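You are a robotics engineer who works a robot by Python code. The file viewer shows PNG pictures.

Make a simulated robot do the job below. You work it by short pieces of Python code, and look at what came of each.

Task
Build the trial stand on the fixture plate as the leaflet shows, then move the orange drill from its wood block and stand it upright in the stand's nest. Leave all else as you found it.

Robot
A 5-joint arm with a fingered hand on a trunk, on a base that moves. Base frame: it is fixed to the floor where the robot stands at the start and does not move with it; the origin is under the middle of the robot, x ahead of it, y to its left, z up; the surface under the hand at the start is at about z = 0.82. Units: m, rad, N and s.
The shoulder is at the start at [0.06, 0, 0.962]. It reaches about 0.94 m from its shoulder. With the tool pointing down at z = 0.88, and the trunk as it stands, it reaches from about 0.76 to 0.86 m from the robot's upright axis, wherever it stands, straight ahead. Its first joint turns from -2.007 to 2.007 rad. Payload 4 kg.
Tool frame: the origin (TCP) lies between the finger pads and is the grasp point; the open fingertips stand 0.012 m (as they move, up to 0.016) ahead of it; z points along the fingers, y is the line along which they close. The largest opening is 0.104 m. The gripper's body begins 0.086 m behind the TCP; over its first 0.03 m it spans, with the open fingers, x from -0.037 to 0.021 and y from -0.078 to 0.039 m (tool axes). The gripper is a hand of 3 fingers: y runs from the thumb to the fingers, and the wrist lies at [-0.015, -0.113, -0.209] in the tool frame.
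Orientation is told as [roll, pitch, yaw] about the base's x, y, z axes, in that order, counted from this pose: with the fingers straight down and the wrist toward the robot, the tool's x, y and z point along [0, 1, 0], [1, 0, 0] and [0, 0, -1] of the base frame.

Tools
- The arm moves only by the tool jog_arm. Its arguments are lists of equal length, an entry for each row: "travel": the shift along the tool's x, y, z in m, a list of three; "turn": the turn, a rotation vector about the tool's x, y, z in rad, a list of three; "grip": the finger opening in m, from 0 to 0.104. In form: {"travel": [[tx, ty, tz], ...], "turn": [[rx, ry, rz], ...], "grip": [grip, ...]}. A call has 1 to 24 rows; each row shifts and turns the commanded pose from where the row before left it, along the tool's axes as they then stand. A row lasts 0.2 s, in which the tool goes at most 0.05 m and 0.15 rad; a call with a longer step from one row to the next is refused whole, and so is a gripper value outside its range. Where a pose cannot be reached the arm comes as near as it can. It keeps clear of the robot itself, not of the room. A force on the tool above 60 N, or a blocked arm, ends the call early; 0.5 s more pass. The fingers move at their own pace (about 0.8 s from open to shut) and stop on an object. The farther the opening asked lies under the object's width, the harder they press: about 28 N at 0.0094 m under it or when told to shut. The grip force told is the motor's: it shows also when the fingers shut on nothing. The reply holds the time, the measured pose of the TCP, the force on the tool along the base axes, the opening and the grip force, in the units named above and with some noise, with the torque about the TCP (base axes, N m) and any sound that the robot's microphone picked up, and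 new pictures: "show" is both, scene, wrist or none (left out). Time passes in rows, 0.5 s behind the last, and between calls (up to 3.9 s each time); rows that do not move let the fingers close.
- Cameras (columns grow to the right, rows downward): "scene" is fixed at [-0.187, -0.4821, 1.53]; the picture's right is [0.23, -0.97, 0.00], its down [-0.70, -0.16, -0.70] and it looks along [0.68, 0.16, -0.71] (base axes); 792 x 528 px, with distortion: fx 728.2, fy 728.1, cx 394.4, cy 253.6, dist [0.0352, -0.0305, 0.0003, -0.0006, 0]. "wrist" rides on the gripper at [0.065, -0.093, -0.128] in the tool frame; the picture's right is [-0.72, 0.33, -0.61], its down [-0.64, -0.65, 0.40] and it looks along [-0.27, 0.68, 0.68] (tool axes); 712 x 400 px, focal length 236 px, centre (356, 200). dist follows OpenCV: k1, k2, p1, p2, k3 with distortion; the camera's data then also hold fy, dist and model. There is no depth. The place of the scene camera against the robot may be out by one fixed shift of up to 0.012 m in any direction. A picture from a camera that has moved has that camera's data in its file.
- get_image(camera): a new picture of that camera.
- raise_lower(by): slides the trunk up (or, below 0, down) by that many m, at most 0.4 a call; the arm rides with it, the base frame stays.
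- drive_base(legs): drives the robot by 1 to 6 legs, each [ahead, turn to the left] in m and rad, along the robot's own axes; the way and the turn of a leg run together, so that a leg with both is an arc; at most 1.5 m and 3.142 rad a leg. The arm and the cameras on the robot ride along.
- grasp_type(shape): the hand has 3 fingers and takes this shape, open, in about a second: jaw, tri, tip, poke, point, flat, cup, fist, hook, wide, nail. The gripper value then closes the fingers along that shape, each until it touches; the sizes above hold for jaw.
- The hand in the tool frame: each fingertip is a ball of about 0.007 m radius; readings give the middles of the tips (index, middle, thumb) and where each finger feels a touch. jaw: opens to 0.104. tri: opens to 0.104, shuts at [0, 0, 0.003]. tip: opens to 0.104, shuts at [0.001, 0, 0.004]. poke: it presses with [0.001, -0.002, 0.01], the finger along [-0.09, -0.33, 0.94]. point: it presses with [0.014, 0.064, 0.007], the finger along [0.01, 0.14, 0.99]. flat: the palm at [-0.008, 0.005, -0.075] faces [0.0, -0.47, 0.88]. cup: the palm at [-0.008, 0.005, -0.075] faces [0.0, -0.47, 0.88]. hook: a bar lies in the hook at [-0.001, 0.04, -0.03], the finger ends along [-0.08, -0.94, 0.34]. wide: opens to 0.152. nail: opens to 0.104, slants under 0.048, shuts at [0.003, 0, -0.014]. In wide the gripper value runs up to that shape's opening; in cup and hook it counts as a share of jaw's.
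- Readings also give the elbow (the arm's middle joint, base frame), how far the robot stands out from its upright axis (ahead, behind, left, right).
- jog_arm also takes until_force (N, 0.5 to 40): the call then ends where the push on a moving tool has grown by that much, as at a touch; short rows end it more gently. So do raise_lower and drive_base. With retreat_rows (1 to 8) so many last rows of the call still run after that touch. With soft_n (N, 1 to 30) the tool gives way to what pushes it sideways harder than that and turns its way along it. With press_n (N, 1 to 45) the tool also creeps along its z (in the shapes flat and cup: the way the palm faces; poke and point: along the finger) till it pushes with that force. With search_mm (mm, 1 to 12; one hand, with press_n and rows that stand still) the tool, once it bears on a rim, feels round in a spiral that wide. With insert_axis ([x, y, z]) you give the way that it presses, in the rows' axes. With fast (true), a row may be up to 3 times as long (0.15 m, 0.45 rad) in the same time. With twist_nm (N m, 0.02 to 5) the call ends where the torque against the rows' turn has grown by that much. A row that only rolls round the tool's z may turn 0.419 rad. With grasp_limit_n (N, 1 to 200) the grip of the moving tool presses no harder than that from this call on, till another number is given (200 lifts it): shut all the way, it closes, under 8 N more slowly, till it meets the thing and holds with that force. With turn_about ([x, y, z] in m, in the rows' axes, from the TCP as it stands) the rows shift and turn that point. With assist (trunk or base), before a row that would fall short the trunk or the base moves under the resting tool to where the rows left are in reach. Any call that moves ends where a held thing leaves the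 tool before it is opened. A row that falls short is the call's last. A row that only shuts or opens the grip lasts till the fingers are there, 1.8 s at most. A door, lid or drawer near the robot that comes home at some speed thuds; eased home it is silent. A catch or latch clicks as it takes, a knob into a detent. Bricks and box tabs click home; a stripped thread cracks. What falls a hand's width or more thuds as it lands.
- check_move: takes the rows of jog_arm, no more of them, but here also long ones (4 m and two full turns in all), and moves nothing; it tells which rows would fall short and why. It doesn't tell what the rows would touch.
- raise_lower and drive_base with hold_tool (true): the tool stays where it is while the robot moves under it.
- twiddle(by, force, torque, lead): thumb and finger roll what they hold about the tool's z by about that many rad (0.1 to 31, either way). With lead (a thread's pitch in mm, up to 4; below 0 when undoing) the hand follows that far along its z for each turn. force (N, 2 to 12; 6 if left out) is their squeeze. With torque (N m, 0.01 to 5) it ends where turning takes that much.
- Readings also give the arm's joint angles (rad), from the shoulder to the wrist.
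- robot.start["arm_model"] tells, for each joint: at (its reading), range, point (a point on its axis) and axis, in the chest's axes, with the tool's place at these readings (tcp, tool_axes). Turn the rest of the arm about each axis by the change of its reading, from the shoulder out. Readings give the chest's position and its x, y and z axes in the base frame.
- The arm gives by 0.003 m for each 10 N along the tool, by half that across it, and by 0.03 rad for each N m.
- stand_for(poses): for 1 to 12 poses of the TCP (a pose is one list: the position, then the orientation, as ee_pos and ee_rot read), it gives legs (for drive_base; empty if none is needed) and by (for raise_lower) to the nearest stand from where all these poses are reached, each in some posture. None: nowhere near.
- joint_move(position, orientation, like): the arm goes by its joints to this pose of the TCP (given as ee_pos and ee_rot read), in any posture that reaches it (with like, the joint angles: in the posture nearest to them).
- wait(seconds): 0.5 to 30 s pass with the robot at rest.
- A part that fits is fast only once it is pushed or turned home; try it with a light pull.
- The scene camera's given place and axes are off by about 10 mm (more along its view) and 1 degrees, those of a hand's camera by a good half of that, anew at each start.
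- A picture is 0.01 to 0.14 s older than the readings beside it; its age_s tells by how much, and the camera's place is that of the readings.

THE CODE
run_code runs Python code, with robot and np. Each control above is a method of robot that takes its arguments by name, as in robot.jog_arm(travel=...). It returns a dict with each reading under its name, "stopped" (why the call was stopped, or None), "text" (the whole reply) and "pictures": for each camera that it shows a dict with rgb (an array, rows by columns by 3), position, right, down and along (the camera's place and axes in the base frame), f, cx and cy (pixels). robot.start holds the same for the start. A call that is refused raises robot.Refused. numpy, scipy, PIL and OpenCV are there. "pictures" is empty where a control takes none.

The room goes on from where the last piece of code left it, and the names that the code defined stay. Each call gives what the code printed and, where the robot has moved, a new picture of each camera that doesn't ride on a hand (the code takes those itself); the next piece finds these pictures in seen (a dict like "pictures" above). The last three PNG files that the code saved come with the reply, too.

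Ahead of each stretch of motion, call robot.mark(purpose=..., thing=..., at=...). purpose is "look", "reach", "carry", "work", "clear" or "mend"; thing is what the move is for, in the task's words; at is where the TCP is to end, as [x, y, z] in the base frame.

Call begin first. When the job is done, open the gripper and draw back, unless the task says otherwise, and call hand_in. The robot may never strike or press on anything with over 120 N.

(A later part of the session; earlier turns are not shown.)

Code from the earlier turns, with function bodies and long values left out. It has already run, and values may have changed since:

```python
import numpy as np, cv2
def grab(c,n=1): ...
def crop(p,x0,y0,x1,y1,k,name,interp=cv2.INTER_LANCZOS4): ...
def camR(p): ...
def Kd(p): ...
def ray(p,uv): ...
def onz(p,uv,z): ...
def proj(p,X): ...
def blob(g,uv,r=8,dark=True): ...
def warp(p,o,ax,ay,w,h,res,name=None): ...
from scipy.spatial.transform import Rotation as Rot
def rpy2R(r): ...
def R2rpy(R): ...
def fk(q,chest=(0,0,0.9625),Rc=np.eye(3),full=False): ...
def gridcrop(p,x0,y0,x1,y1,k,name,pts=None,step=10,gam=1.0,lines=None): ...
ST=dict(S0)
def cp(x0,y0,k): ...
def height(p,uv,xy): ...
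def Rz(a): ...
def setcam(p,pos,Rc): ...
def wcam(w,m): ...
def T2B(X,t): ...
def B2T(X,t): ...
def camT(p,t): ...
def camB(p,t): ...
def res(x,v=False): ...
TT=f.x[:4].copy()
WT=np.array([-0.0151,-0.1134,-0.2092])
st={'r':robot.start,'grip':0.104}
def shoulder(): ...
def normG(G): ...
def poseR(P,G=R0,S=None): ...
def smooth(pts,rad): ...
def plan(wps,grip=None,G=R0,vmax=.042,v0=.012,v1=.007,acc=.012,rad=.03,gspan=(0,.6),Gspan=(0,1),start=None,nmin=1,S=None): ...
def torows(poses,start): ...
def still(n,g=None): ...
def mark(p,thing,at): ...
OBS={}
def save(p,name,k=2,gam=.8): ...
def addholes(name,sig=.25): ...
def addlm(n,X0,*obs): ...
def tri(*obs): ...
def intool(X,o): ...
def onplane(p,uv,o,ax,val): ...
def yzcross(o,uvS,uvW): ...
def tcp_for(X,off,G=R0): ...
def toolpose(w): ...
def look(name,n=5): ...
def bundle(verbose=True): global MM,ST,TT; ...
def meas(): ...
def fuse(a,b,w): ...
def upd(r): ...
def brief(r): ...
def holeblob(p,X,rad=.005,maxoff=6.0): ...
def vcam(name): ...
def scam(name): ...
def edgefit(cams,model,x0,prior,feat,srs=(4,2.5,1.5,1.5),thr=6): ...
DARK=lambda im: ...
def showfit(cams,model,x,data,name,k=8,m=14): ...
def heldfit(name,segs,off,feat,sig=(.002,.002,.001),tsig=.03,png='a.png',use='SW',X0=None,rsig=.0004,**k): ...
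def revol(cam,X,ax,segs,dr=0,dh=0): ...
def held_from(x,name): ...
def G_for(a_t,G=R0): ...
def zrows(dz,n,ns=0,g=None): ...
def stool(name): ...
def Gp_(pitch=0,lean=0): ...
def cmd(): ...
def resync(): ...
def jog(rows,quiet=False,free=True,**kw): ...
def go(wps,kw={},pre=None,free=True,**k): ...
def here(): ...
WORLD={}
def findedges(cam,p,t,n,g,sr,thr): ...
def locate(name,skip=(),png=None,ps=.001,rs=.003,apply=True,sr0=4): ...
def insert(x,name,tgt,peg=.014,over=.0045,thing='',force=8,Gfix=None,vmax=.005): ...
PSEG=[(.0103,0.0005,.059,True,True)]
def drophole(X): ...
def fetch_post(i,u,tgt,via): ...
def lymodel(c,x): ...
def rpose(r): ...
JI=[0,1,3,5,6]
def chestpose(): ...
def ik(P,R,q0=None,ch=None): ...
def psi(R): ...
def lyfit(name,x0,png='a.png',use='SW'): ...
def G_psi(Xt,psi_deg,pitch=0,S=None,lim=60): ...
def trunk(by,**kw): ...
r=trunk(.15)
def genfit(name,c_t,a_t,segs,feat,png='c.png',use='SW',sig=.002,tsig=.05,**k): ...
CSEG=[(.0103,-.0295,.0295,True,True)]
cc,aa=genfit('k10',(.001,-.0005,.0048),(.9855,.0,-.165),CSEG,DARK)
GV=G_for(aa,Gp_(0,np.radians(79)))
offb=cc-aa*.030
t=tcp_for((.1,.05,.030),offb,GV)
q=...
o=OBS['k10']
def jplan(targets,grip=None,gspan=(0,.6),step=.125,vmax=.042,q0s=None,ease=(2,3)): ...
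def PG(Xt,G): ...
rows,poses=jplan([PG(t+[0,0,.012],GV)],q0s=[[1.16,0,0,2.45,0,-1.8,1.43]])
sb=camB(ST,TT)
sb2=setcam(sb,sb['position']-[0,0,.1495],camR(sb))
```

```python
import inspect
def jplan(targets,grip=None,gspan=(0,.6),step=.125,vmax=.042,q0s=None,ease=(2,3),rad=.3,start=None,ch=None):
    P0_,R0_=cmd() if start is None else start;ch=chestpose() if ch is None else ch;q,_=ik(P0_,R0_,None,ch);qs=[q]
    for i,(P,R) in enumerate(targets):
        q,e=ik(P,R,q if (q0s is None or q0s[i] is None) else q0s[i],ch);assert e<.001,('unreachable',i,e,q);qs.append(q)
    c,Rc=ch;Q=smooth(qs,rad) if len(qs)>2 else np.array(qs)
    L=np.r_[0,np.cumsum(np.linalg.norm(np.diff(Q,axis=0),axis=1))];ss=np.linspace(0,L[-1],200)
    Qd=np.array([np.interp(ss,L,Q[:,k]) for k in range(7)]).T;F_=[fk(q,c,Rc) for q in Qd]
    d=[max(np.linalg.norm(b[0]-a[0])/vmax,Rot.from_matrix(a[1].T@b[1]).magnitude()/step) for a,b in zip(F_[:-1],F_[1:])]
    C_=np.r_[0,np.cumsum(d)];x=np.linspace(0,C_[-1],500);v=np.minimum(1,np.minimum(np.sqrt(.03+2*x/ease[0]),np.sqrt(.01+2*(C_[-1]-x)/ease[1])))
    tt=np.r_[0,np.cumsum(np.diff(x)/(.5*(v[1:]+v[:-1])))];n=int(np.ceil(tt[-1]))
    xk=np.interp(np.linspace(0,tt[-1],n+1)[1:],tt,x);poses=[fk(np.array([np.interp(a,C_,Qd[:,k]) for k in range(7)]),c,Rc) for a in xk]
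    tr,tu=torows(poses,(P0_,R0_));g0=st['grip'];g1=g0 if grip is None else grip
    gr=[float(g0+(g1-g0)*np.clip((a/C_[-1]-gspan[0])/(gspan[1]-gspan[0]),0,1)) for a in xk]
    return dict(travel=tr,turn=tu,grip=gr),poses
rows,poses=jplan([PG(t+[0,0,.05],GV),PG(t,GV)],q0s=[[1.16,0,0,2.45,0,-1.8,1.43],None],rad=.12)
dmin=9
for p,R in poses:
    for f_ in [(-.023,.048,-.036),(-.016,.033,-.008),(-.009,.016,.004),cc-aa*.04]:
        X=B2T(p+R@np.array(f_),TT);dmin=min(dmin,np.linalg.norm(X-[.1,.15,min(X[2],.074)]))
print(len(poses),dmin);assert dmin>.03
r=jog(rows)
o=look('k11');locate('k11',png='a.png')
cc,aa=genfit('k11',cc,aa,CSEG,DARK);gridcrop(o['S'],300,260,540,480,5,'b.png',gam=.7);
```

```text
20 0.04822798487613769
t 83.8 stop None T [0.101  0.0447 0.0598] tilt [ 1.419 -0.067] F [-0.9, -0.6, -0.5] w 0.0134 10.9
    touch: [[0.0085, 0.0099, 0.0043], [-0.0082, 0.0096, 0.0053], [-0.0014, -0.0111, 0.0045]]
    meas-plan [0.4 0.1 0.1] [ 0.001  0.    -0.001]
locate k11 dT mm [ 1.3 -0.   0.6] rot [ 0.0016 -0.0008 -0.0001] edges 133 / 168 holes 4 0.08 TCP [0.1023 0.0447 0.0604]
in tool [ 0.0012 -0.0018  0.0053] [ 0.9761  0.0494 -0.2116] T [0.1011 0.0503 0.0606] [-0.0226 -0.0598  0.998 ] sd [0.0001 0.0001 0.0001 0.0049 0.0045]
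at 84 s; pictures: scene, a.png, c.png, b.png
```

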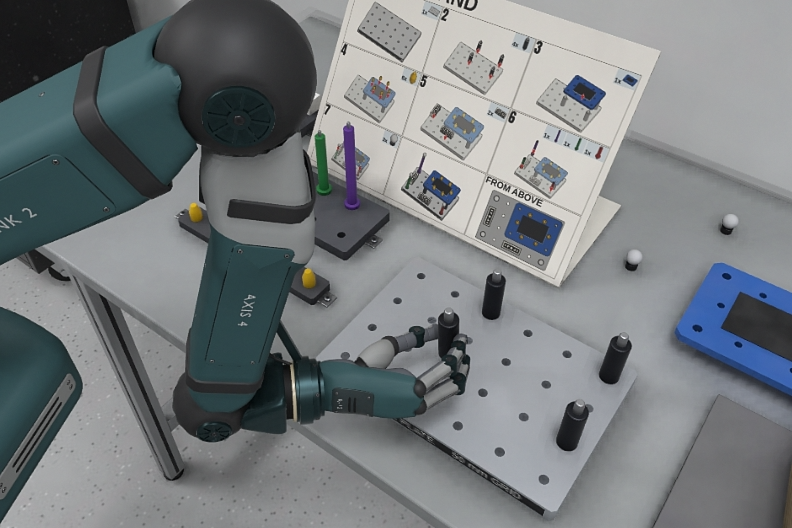

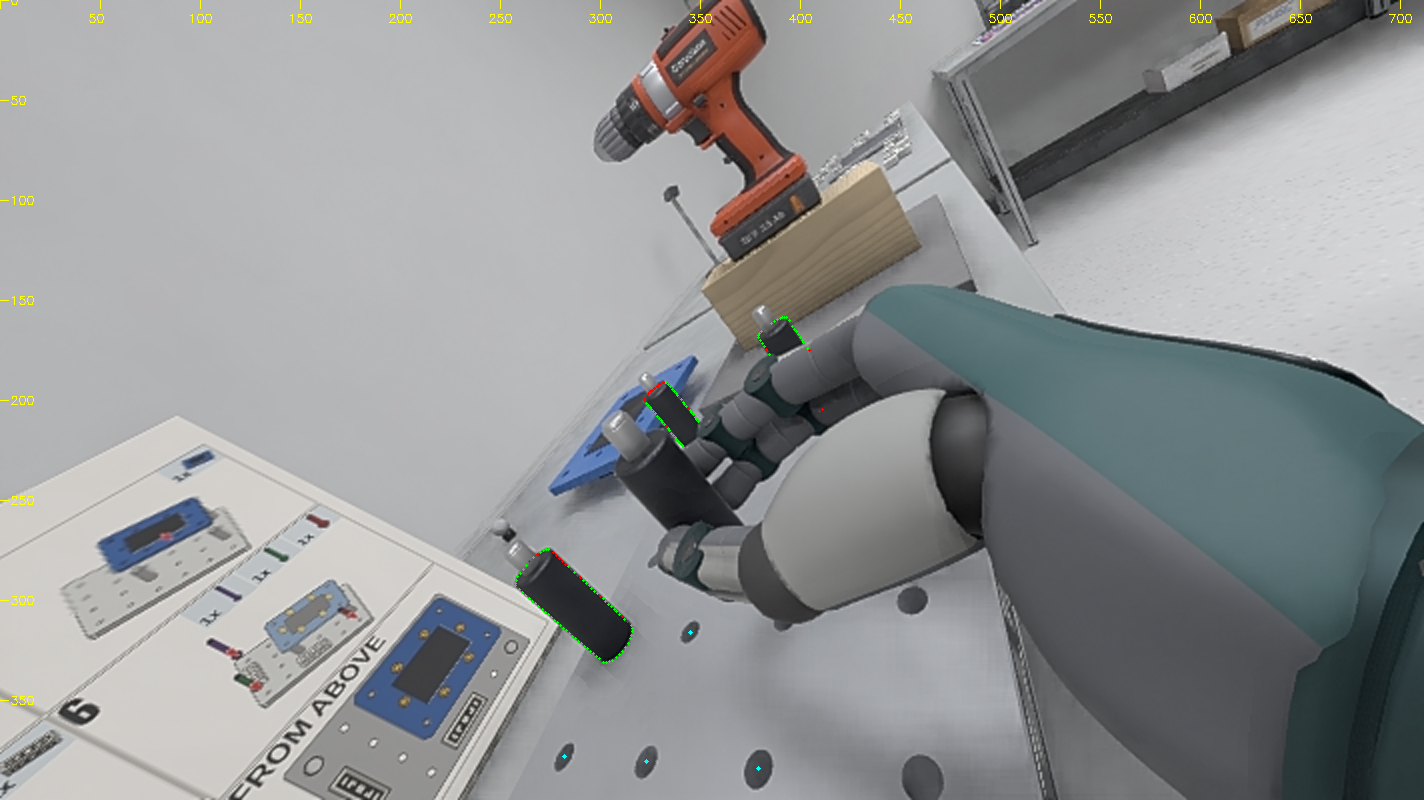

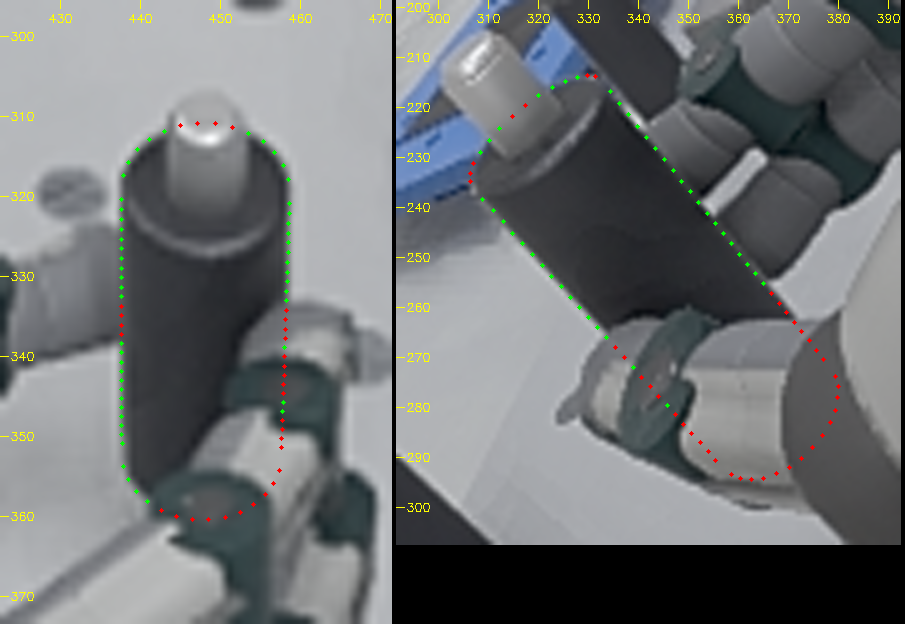

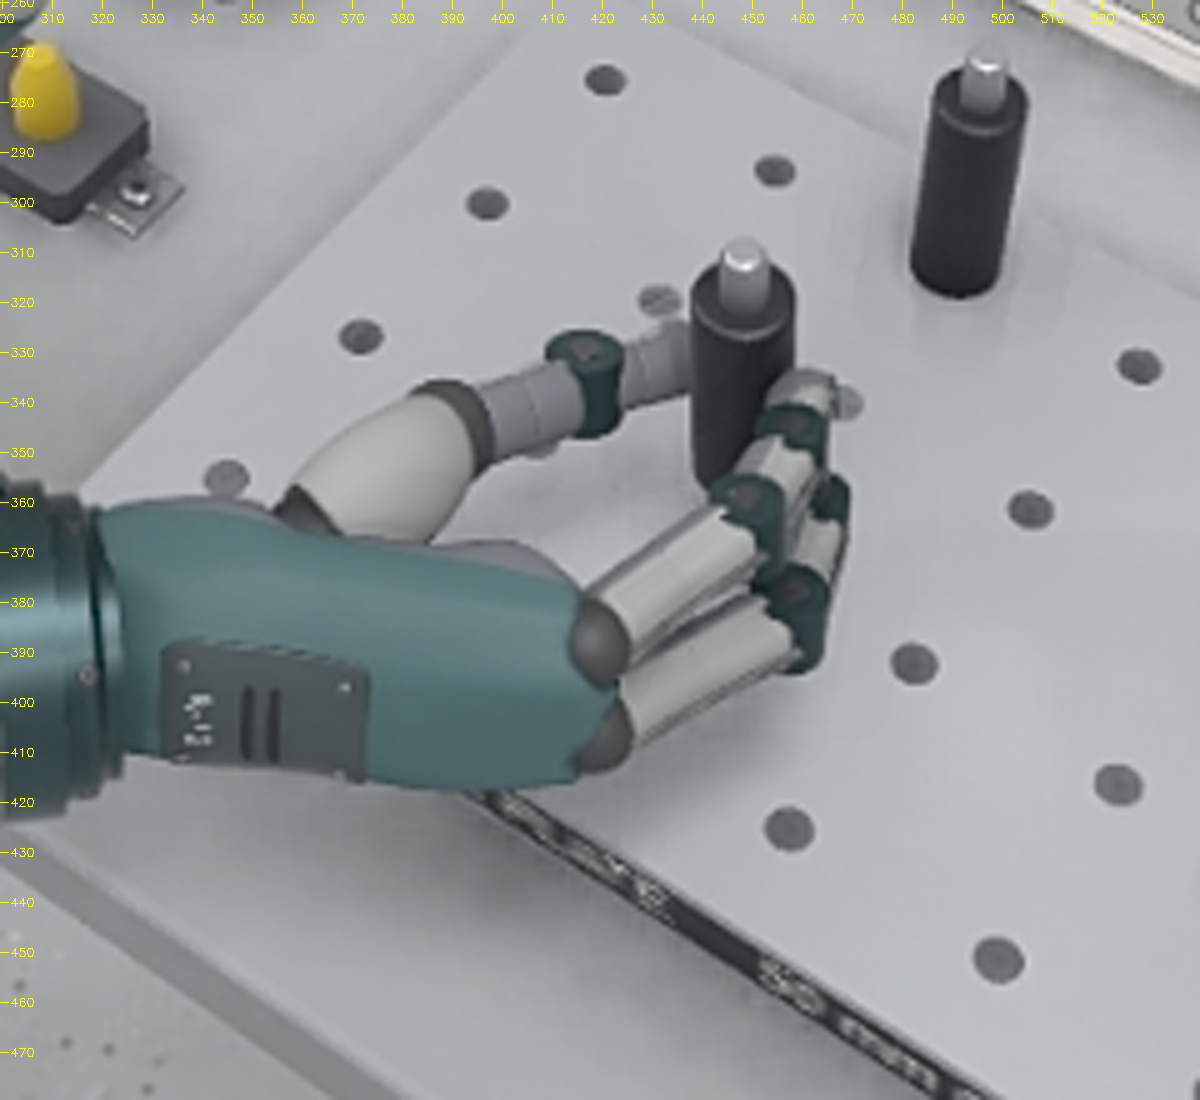

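```python
def toolcams(names,use='SW'):
    out=[]
    for n in names:
        w,(P,R)=vcam(n)
        for c,k in((scam(n),'S'),(w,'W')):
            if k in use:
                c=camB(c,TT);out.append(setcam(c,R.T@(c['position']-P),camR(c)@R))
    return out
def multifit(cams,c_t,a_t,segs,feat,png='c.png',sig=.002,tsig=.05,sym=True,**k):
    c_t=np.array(c_t,float);a_t=np.array(a_t,float);a_t/=np.linalg.norm(a_t);e1=np.cross(a_t,[0,1,0]);e1/=np.linalg.norm(e1);e2=np.cross(a_t,e1)
    def ca(x):
        a=a_t+x[3]*e1+x[4]*e2;return c_t+x[:3],a/np.linalg.norm(a)
    def model(c,x):
        X,ax=ca(x);sg=1 if (not sym or (c['position']-X)@ax>0) else -1
        return revol(c,X,ax*sg,segs,x[5+(c['f']>500)],0)
    x,data,sd=edgefit(cams,model,np.zeros(7),lambda x:np.r_[x[:3]/sig,x[3:5]/tsig,x[5:]/.0004],feat,**k)
    showfit(cams,model,x,data,png,k=5);cc,a=ca(x);print('in tool',cc,a,'dr',x[5:],'sd',sd[:5]);return cc,a
cc,aa=multifit(toolcams(['k10','k11'])+toolcams(['k9'],'S'),cc,(.985,.045,-.17),CSEG,DARK)
cc2,aa2=multifit(toolcams(['k10','k11']),cc,(.985,.045,-.17),CSEG,DARK,png='b.png')
P,R=vcam('k11')[1];print((R@aa)@Rz(TT[3]),(R@aa2)@Rz(TT[3]))
o=OBS['k11'];gridcrop(o['S'],425,295,475,370,10,'a.png',proj(ST,[B2T(P+R@(cc+aa*.044),TT),B2T(P+R@(cc2+aa2*.044),TT)]),gam=.7);
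```

```text
in tool [ 0.0013 -0.0014  0.0049] [ 0.9811  0.0329 -0.1907] dr [0.0004 0.0003] sd [0.0001 0.     0.0001 0.0037 0.0025]
in tool [ 0.0014 -0.0015  0.005 ] [ 0.9799  0.0358 -0.1961] dr [0.0004 0.0004] sd [0.0001 0.0001 0.0001 0.0038 0.0028]
[-0.0368 -0.0366  0.9987] [-0.0344 -0.0425  0.9985]
at 84 s; pictures: b.png, a.png
```

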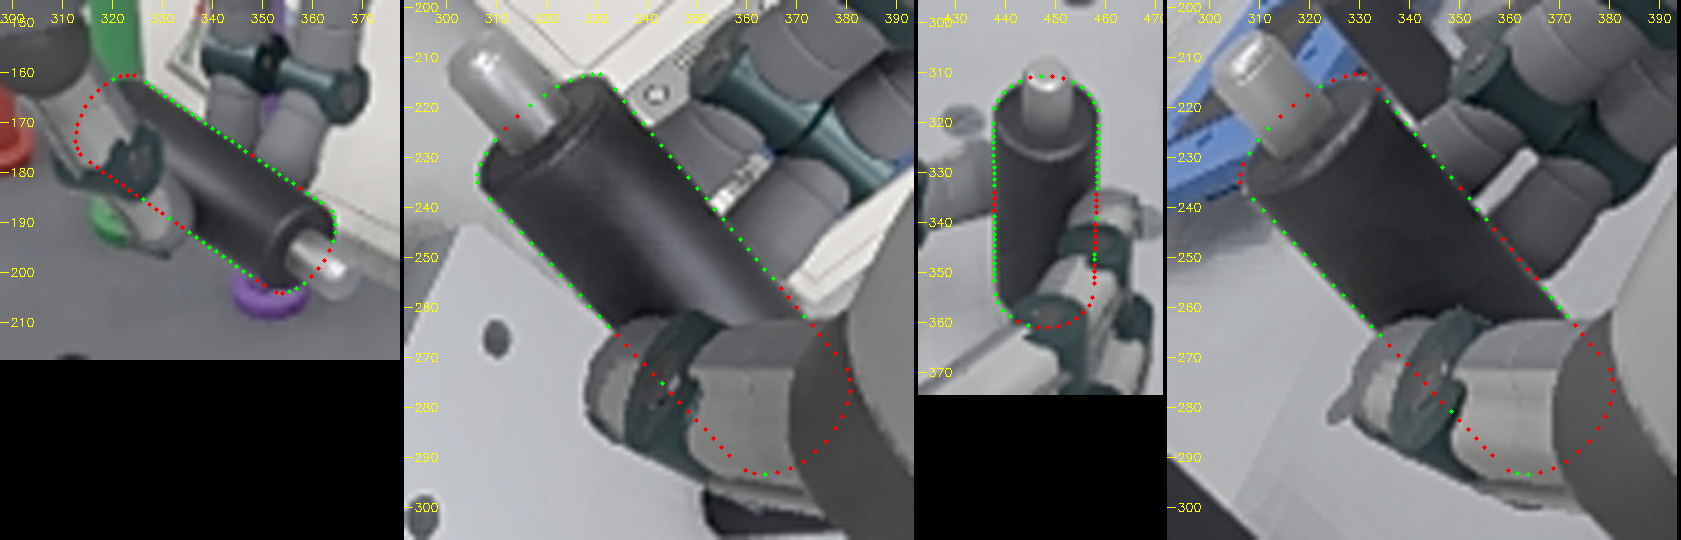

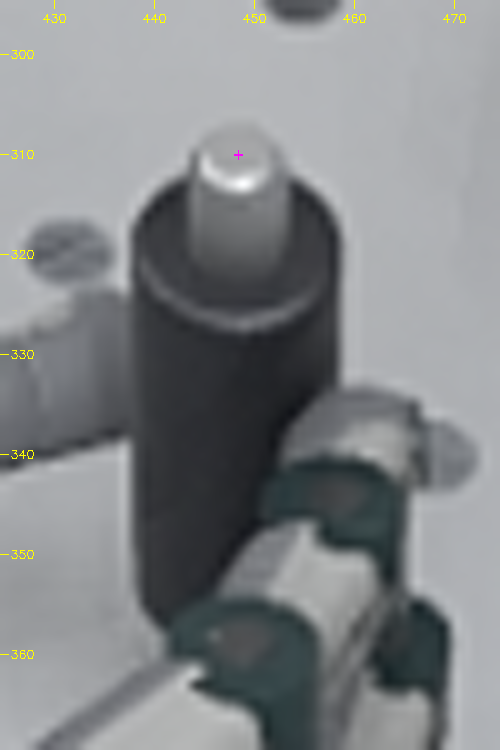

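```python
aa=(aa+aa2)/2;aa/=np.linalg.norm(aa);P,R=vcam('k11')[1]
a_=(R@aa)@Rz(TT[3]);x=np.r_[B2T(P+R@(cc-aa*.030),TT),a_[:2]/a_[2]];print(x)
off,e,r=insert(x,'k11',(.1,.05,0),thing='black post',force=6)
o=look('k12');locate('k12',apply=False)
c2_,a2_=genfit('k12',cc,aa,CSEG,DARK)
```

```text
[ 0.1025  0.0511  0.0309 -0.0357 -0.0396]
t 85.5 stop stopped in row 6: the force on the tool changed by as much as was asked; the commanded pose now lies on the row's line, as far along as the tool got T [0.1008 0.0447 0.0418] tilt [ 1.38  -0.033] F [0.1, 0.7, 1.6] w 0.0134 11.4
    touch: [[0.0092, 0.0099, 0.0034], [-0.0095, 0.0101, 0.006], [0.0003, -0.0109, 0.0041]]
    stopped in row 6: the force on the tool changed by as much as was asked; the commanded pose now lies on the row's line, as far along as the tool got
    meas-plan [-0.1 -0.1 16.6] [-0.001 -0.004  0.001]
bottom-target mm [-0.1  0.  12.1]
locate k12 dT mm [ 0.4 -0.2  0.4] rot [ 0.0031 -0.     -0.0005] edges 163 / 217 holes 6 0.05 TCP [0.1012 0.0445 0.0423]
in tool [ 0.0024 -0.0012  0.0057] [ 0.9634 -0.0165 -0.2677] T [0.1007 0.0507 0.0435] [-0.0551 -0.0735  0.9958] sd [0.0001 0.0001 0.0001 0.0045 0.0041]
at 86 s; pictures: scene, c.png
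```

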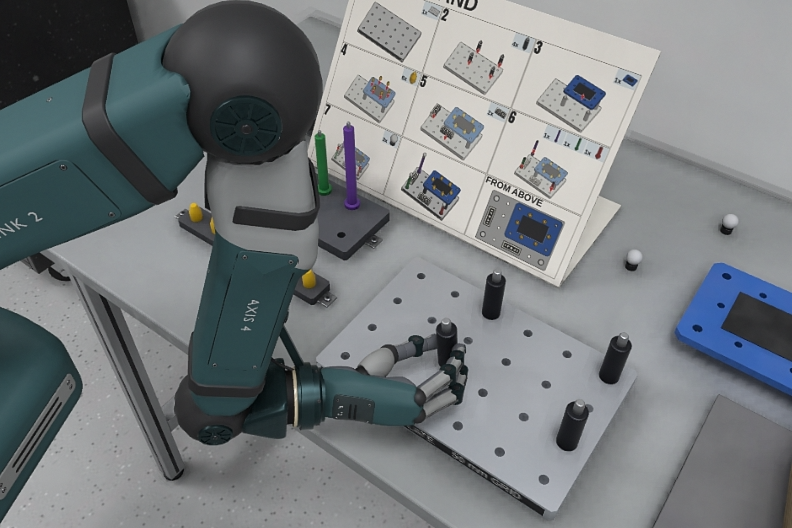

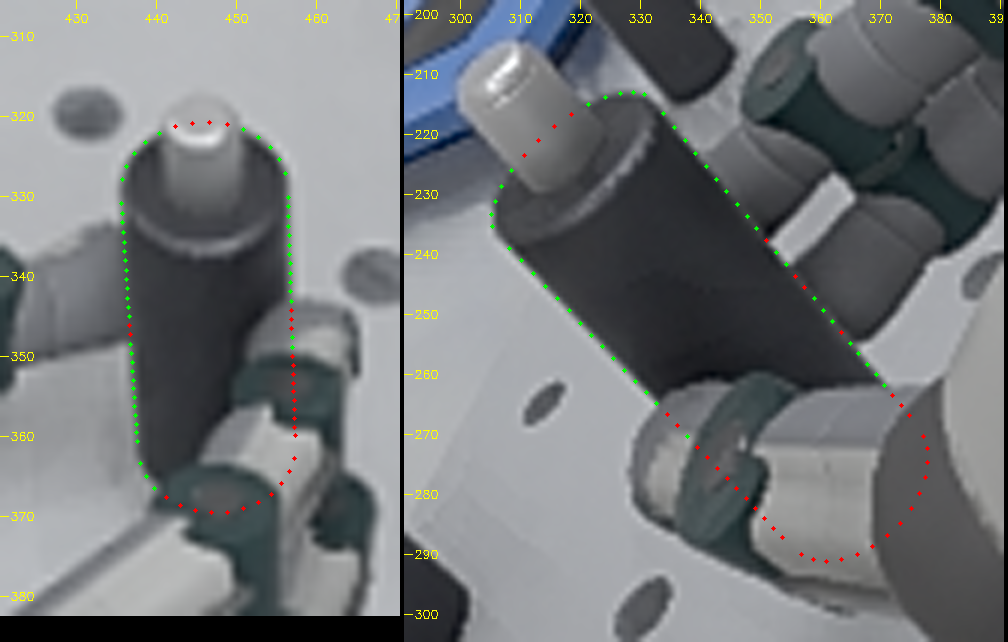

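```python
o=look('k12',10);locate('k12',apply=False)
for n,c0,a0 in(('k11',cc,aa),('k12',c2_,a2_)):
    c_,a_=multifit(toolcams([n]),c0,a0,CSEG,DARK,png='b.png');P,R=vcam(n)[1]
    print(n,'axis',(R@a_)@Rz(TT[3]),'peg',B2T(P+R@(c_-a_*.044),TT),'top',B2T(P+R@(c_+a_*.044),TT))
w=vcam('k12')[0]
ang=np.linspace(0,2*np.pi,40);Xtop=B2T(P+R@(c_+a_*.043),TT);Xsh=B2T(P+R@(c_+a_*.0295),TT)
def circ(X,r): return np.array(X)+r*np.c_[np.cos(ang),np.sin(ang),0*ang]
gridcrop(w,290,195,400,320,8,'a.png',gam=.6,lines=[proj(w,circ(Xtop,.0045)),proj(w,circ(Xsh,.01)),proj(w,circ((.1,.05,0),.005))]);
gridcrop(o['S'],420,310,480,400,11,'c.png',gam=.6,lines=[proj(ST,circ(Xtop,.0045)),proj(ST,circ(Xsh,.01)),proj(ST,circ((.1,.05,0),.005))]);
```

```text
locate k12 dT mm [ 0.4 -0.2  0.5] rot [ 0.0031 -0.     -0.0005] edges 165 / 217 holes 6 0.05 TCP [0.1012 0.0445 0.0423]
in tool [ 0.0012 -0.0018  0.0054] [ 0.9762  0.0472 -0.2118] dr [0.0004 0.0004] sd [0.0001 0.0001 0.0001 0.0049 0.0045]
k11 axis [-0.0249 -0.0597  0.9979] peg [0.1022 0.053  0.0167] top [0.1    0.0477 0.1045]
in tool [ 0.0024 -0.0011  0.0057] [ 0.9634 -0.0177 -0.2676] dr [0.0005 0.0005] sd [0.0002 0.0001 0.0001 0.0044 0.0039]
k12 axis [-0.0564 -0.0733  0.9957] peg [ 0.1032  0.0539 -0.0003] top [0.0982 0.0475 0.0873]
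at 86 s; pictures: b.png, a.png, c.png
```

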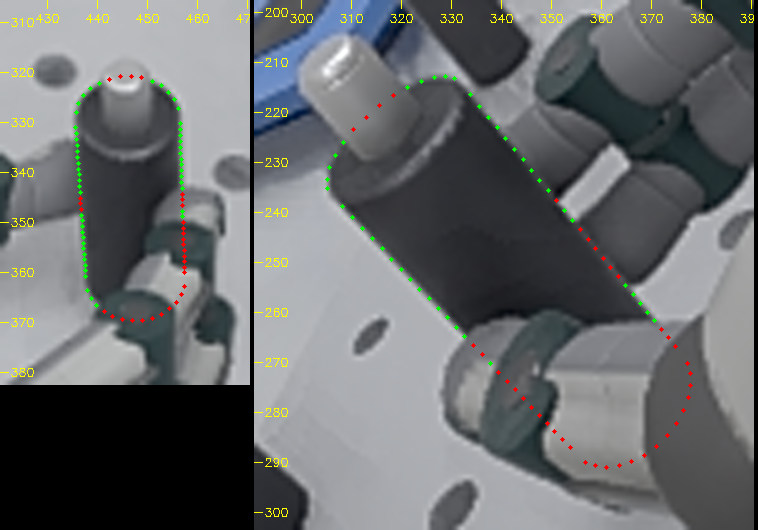

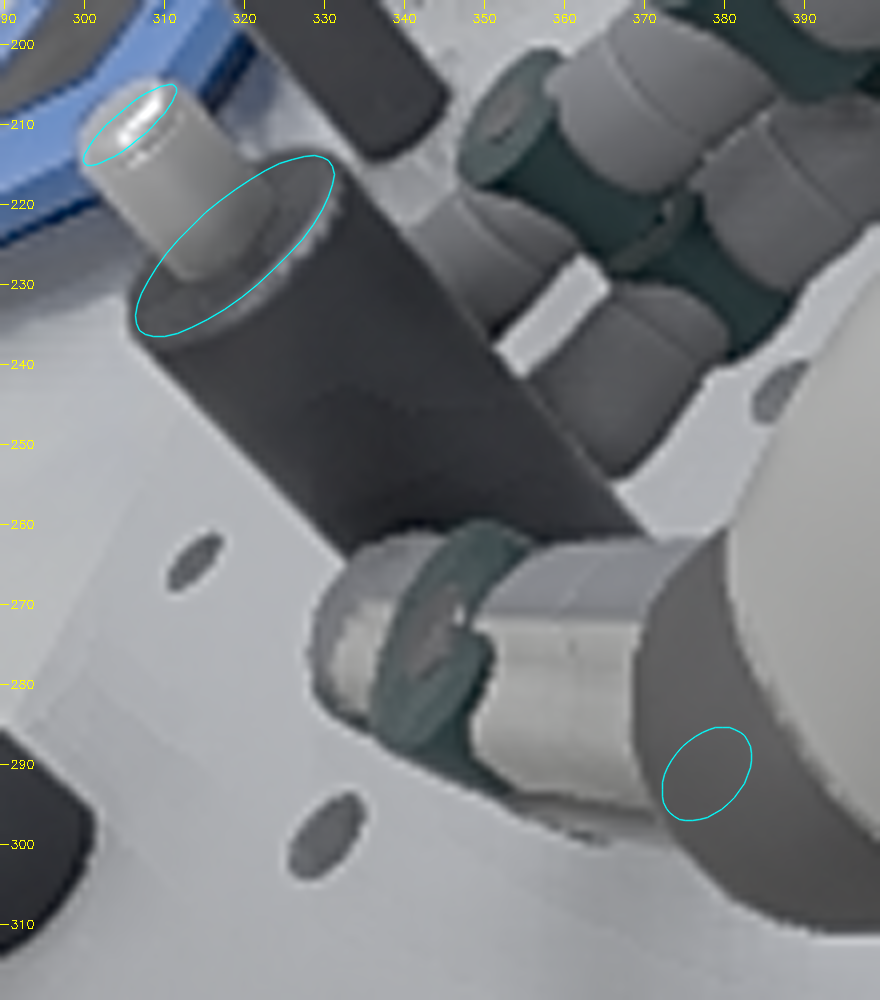

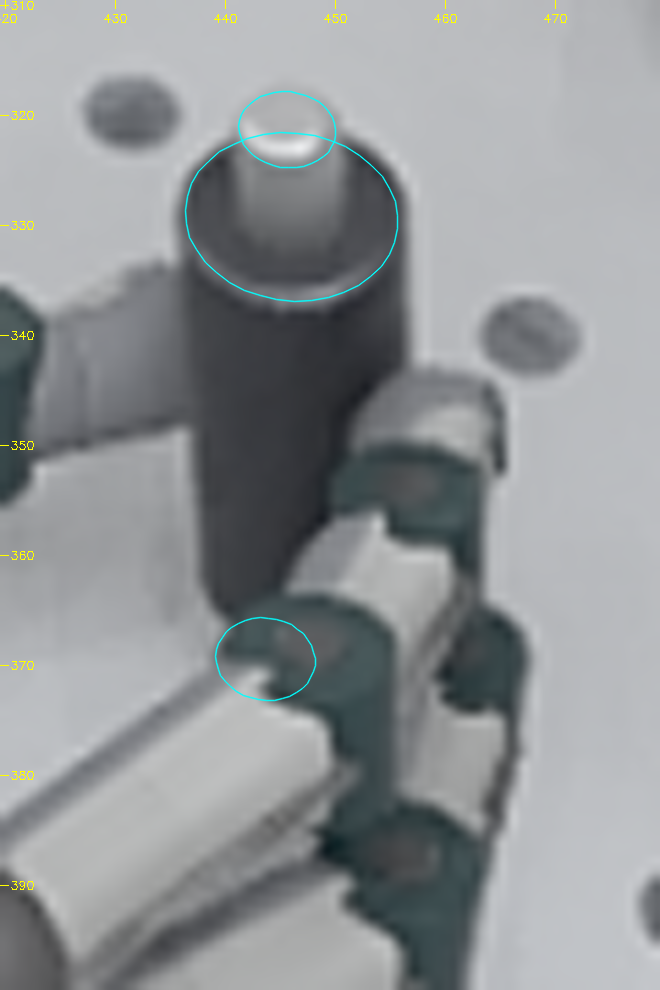

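```python
mark('mend','fallen black post',here())
st['cmd']=(vcam('k12')[1][0]-[0,0,.0005],cmd()[1])
G2=G_for(a_,normG(cmd()[1]));offb=c_-a_*.030
t=tcp_for((.1,.05,.0185),offb,G2)
r=go([here()+[0,0,.005],t],G=G2,Gspan=(.4,1),rad=.002,vmax=.003,nmin=4)
o=look('k13',10);locate('k13')
c3_,a3_=multifit(toolcams(['k13']),c_,a_,CSEG,DARK,png='b.png');P,R=vcam('k13')[1]
print('axis',(R@a3_)@Rz(TT[3]),'peg',B2T(P+R@(c3_-a3_*.044),TT))
```

```text
t 87.1 stop None T [0.1004 0.0433 0.0474] tilt [1.299 0.018] F [-0.4, -0.1, -0.6] w 0.0139 10.6
    touch: [[0.0091, 0.0096, 0.0033], [-0.0089, 0.0103, 0.0064], [-0.0018, -0.0112, 0.0037]]
    meas-plan [-0.1 -0.7 -0.5] [0.001 0.002 0.001]
locate k13 dT mm [ 0.1 -0.3  0.8] rot [ 0.0019 -0.0002  0.0005] edges 167 / 218 holes 8 0.08 TCP [0.1004 0.043  0.0482]
in tool [ 0.0021 -0.0012  0.0057] [ 0.9556 -0.0246 -0.2938] dr [0.0004 0.0005] sd [0.0001 0.0001 0.0001 0.0048 0.0043]
axis [-0.008  -0.0247  0.9997] peg [0.1003 0.0502 0.0048]
at 87 s; pictures: scene, b.png
```

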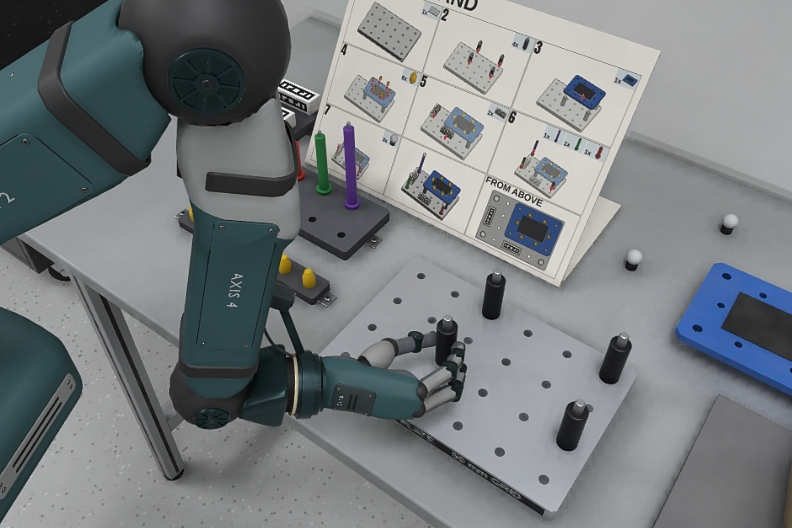

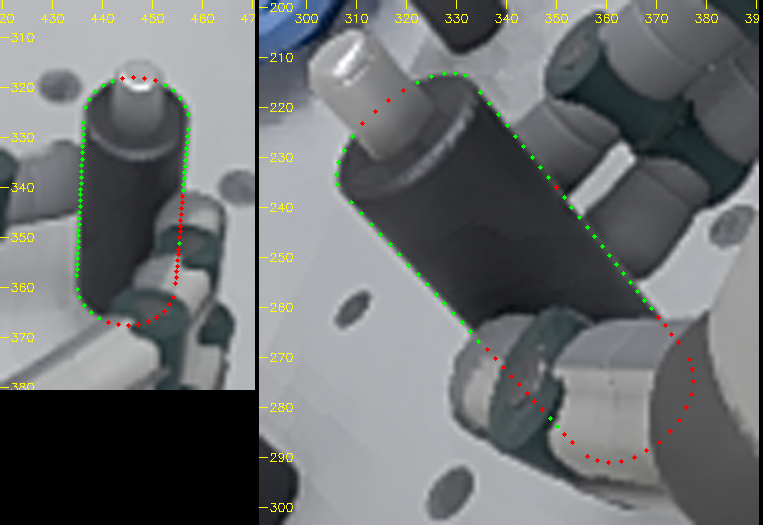

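```python
h=here();Gc_=normG(cmd()[1])
r=go([h+[-.0003,-.0005,-.003],h+[0,.0003,-.022]],G=Gc_,rad=.001,vmax=.005,v0=.005,v1=.005,kw=dict(until_force=5),free=False)
o=look('k14',6);locate('k14',apply=False)
c4_,a4_=multifit(toolcams(['k14']),c3_,a3_,CSEG,DARK,png='b.png');P,R=vcam('k14')[1]
print('axis',(R@a4_)@Rz(TT[3]),'shoulder',B2T(P+R@(c4_-a4_*.030),TT))
```

```text
t 88.9 stop stopped in row 5: the force on the tool changed by as much as was asked; the commanded pose now lies on the row's line, as far along as the tool got T [0.0996 0.0442 0.0281] tilt [1.3   0.017] F [0.3, -0.1, 2.8] w 0.0139 10.3
    touch: [[0.0086, 0.0099, 0.0045], [-0.0081, 0.0107, 0.005], [0.0001, -0.0112, 0.0041]]
    stopped in row 5: the force on the tool changed by as much as was asked; the commanded pose now lies on the row's line, as far along as the tool got
    meas-plan [-0.9  0.9  1.8] [-0.002 -0.     0.003]
locate k14 dT mm [ 0.5 -0.4  0.4] rot [0.0026 0.0002 0.0003] edges 183 / 242 holes 7 0.07 TCP [0.1    0.0438 0.0285]
in tool [ 0.0028 -0.0012  0.0059] [ 0.9592 -0.0108 -0.2825] dr [0.0005 0.0005] sd [0.0001 0.0001 0.0001 0.0044 0.0038]
axis [ 0.0068 -0.0148  0.9999] shoulder [ 0.0994  0.0507 -0.0003]
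at 89 s; pictures: scene, b.png
```

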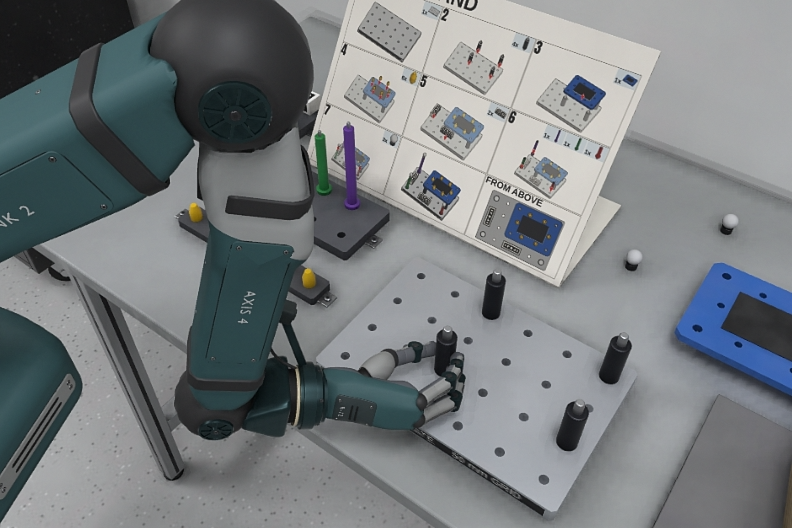

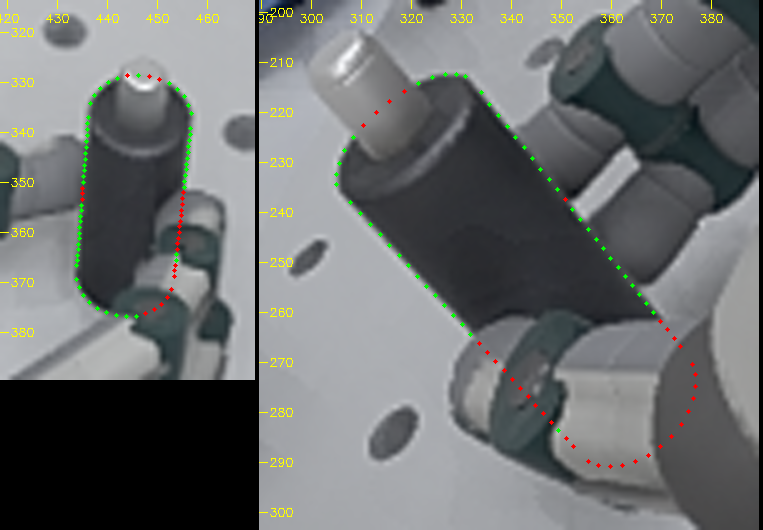

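```python
WORLD['post0']=(np.array([.1,.05,0]),PSEG,'dark');drophole((.1,.05,0))
gridcrop(OBS['k11']['W'],265,0,545,260,5,'a.png',gam=.8);
gridcrop(OBS['k14']['W'],265,0,545,260,5,'b.png',gam=.8);
save(OBS['p3c']['W'],'c.png')
```

```text
at 89 s; pictures: a.png, b.png, c.png
```

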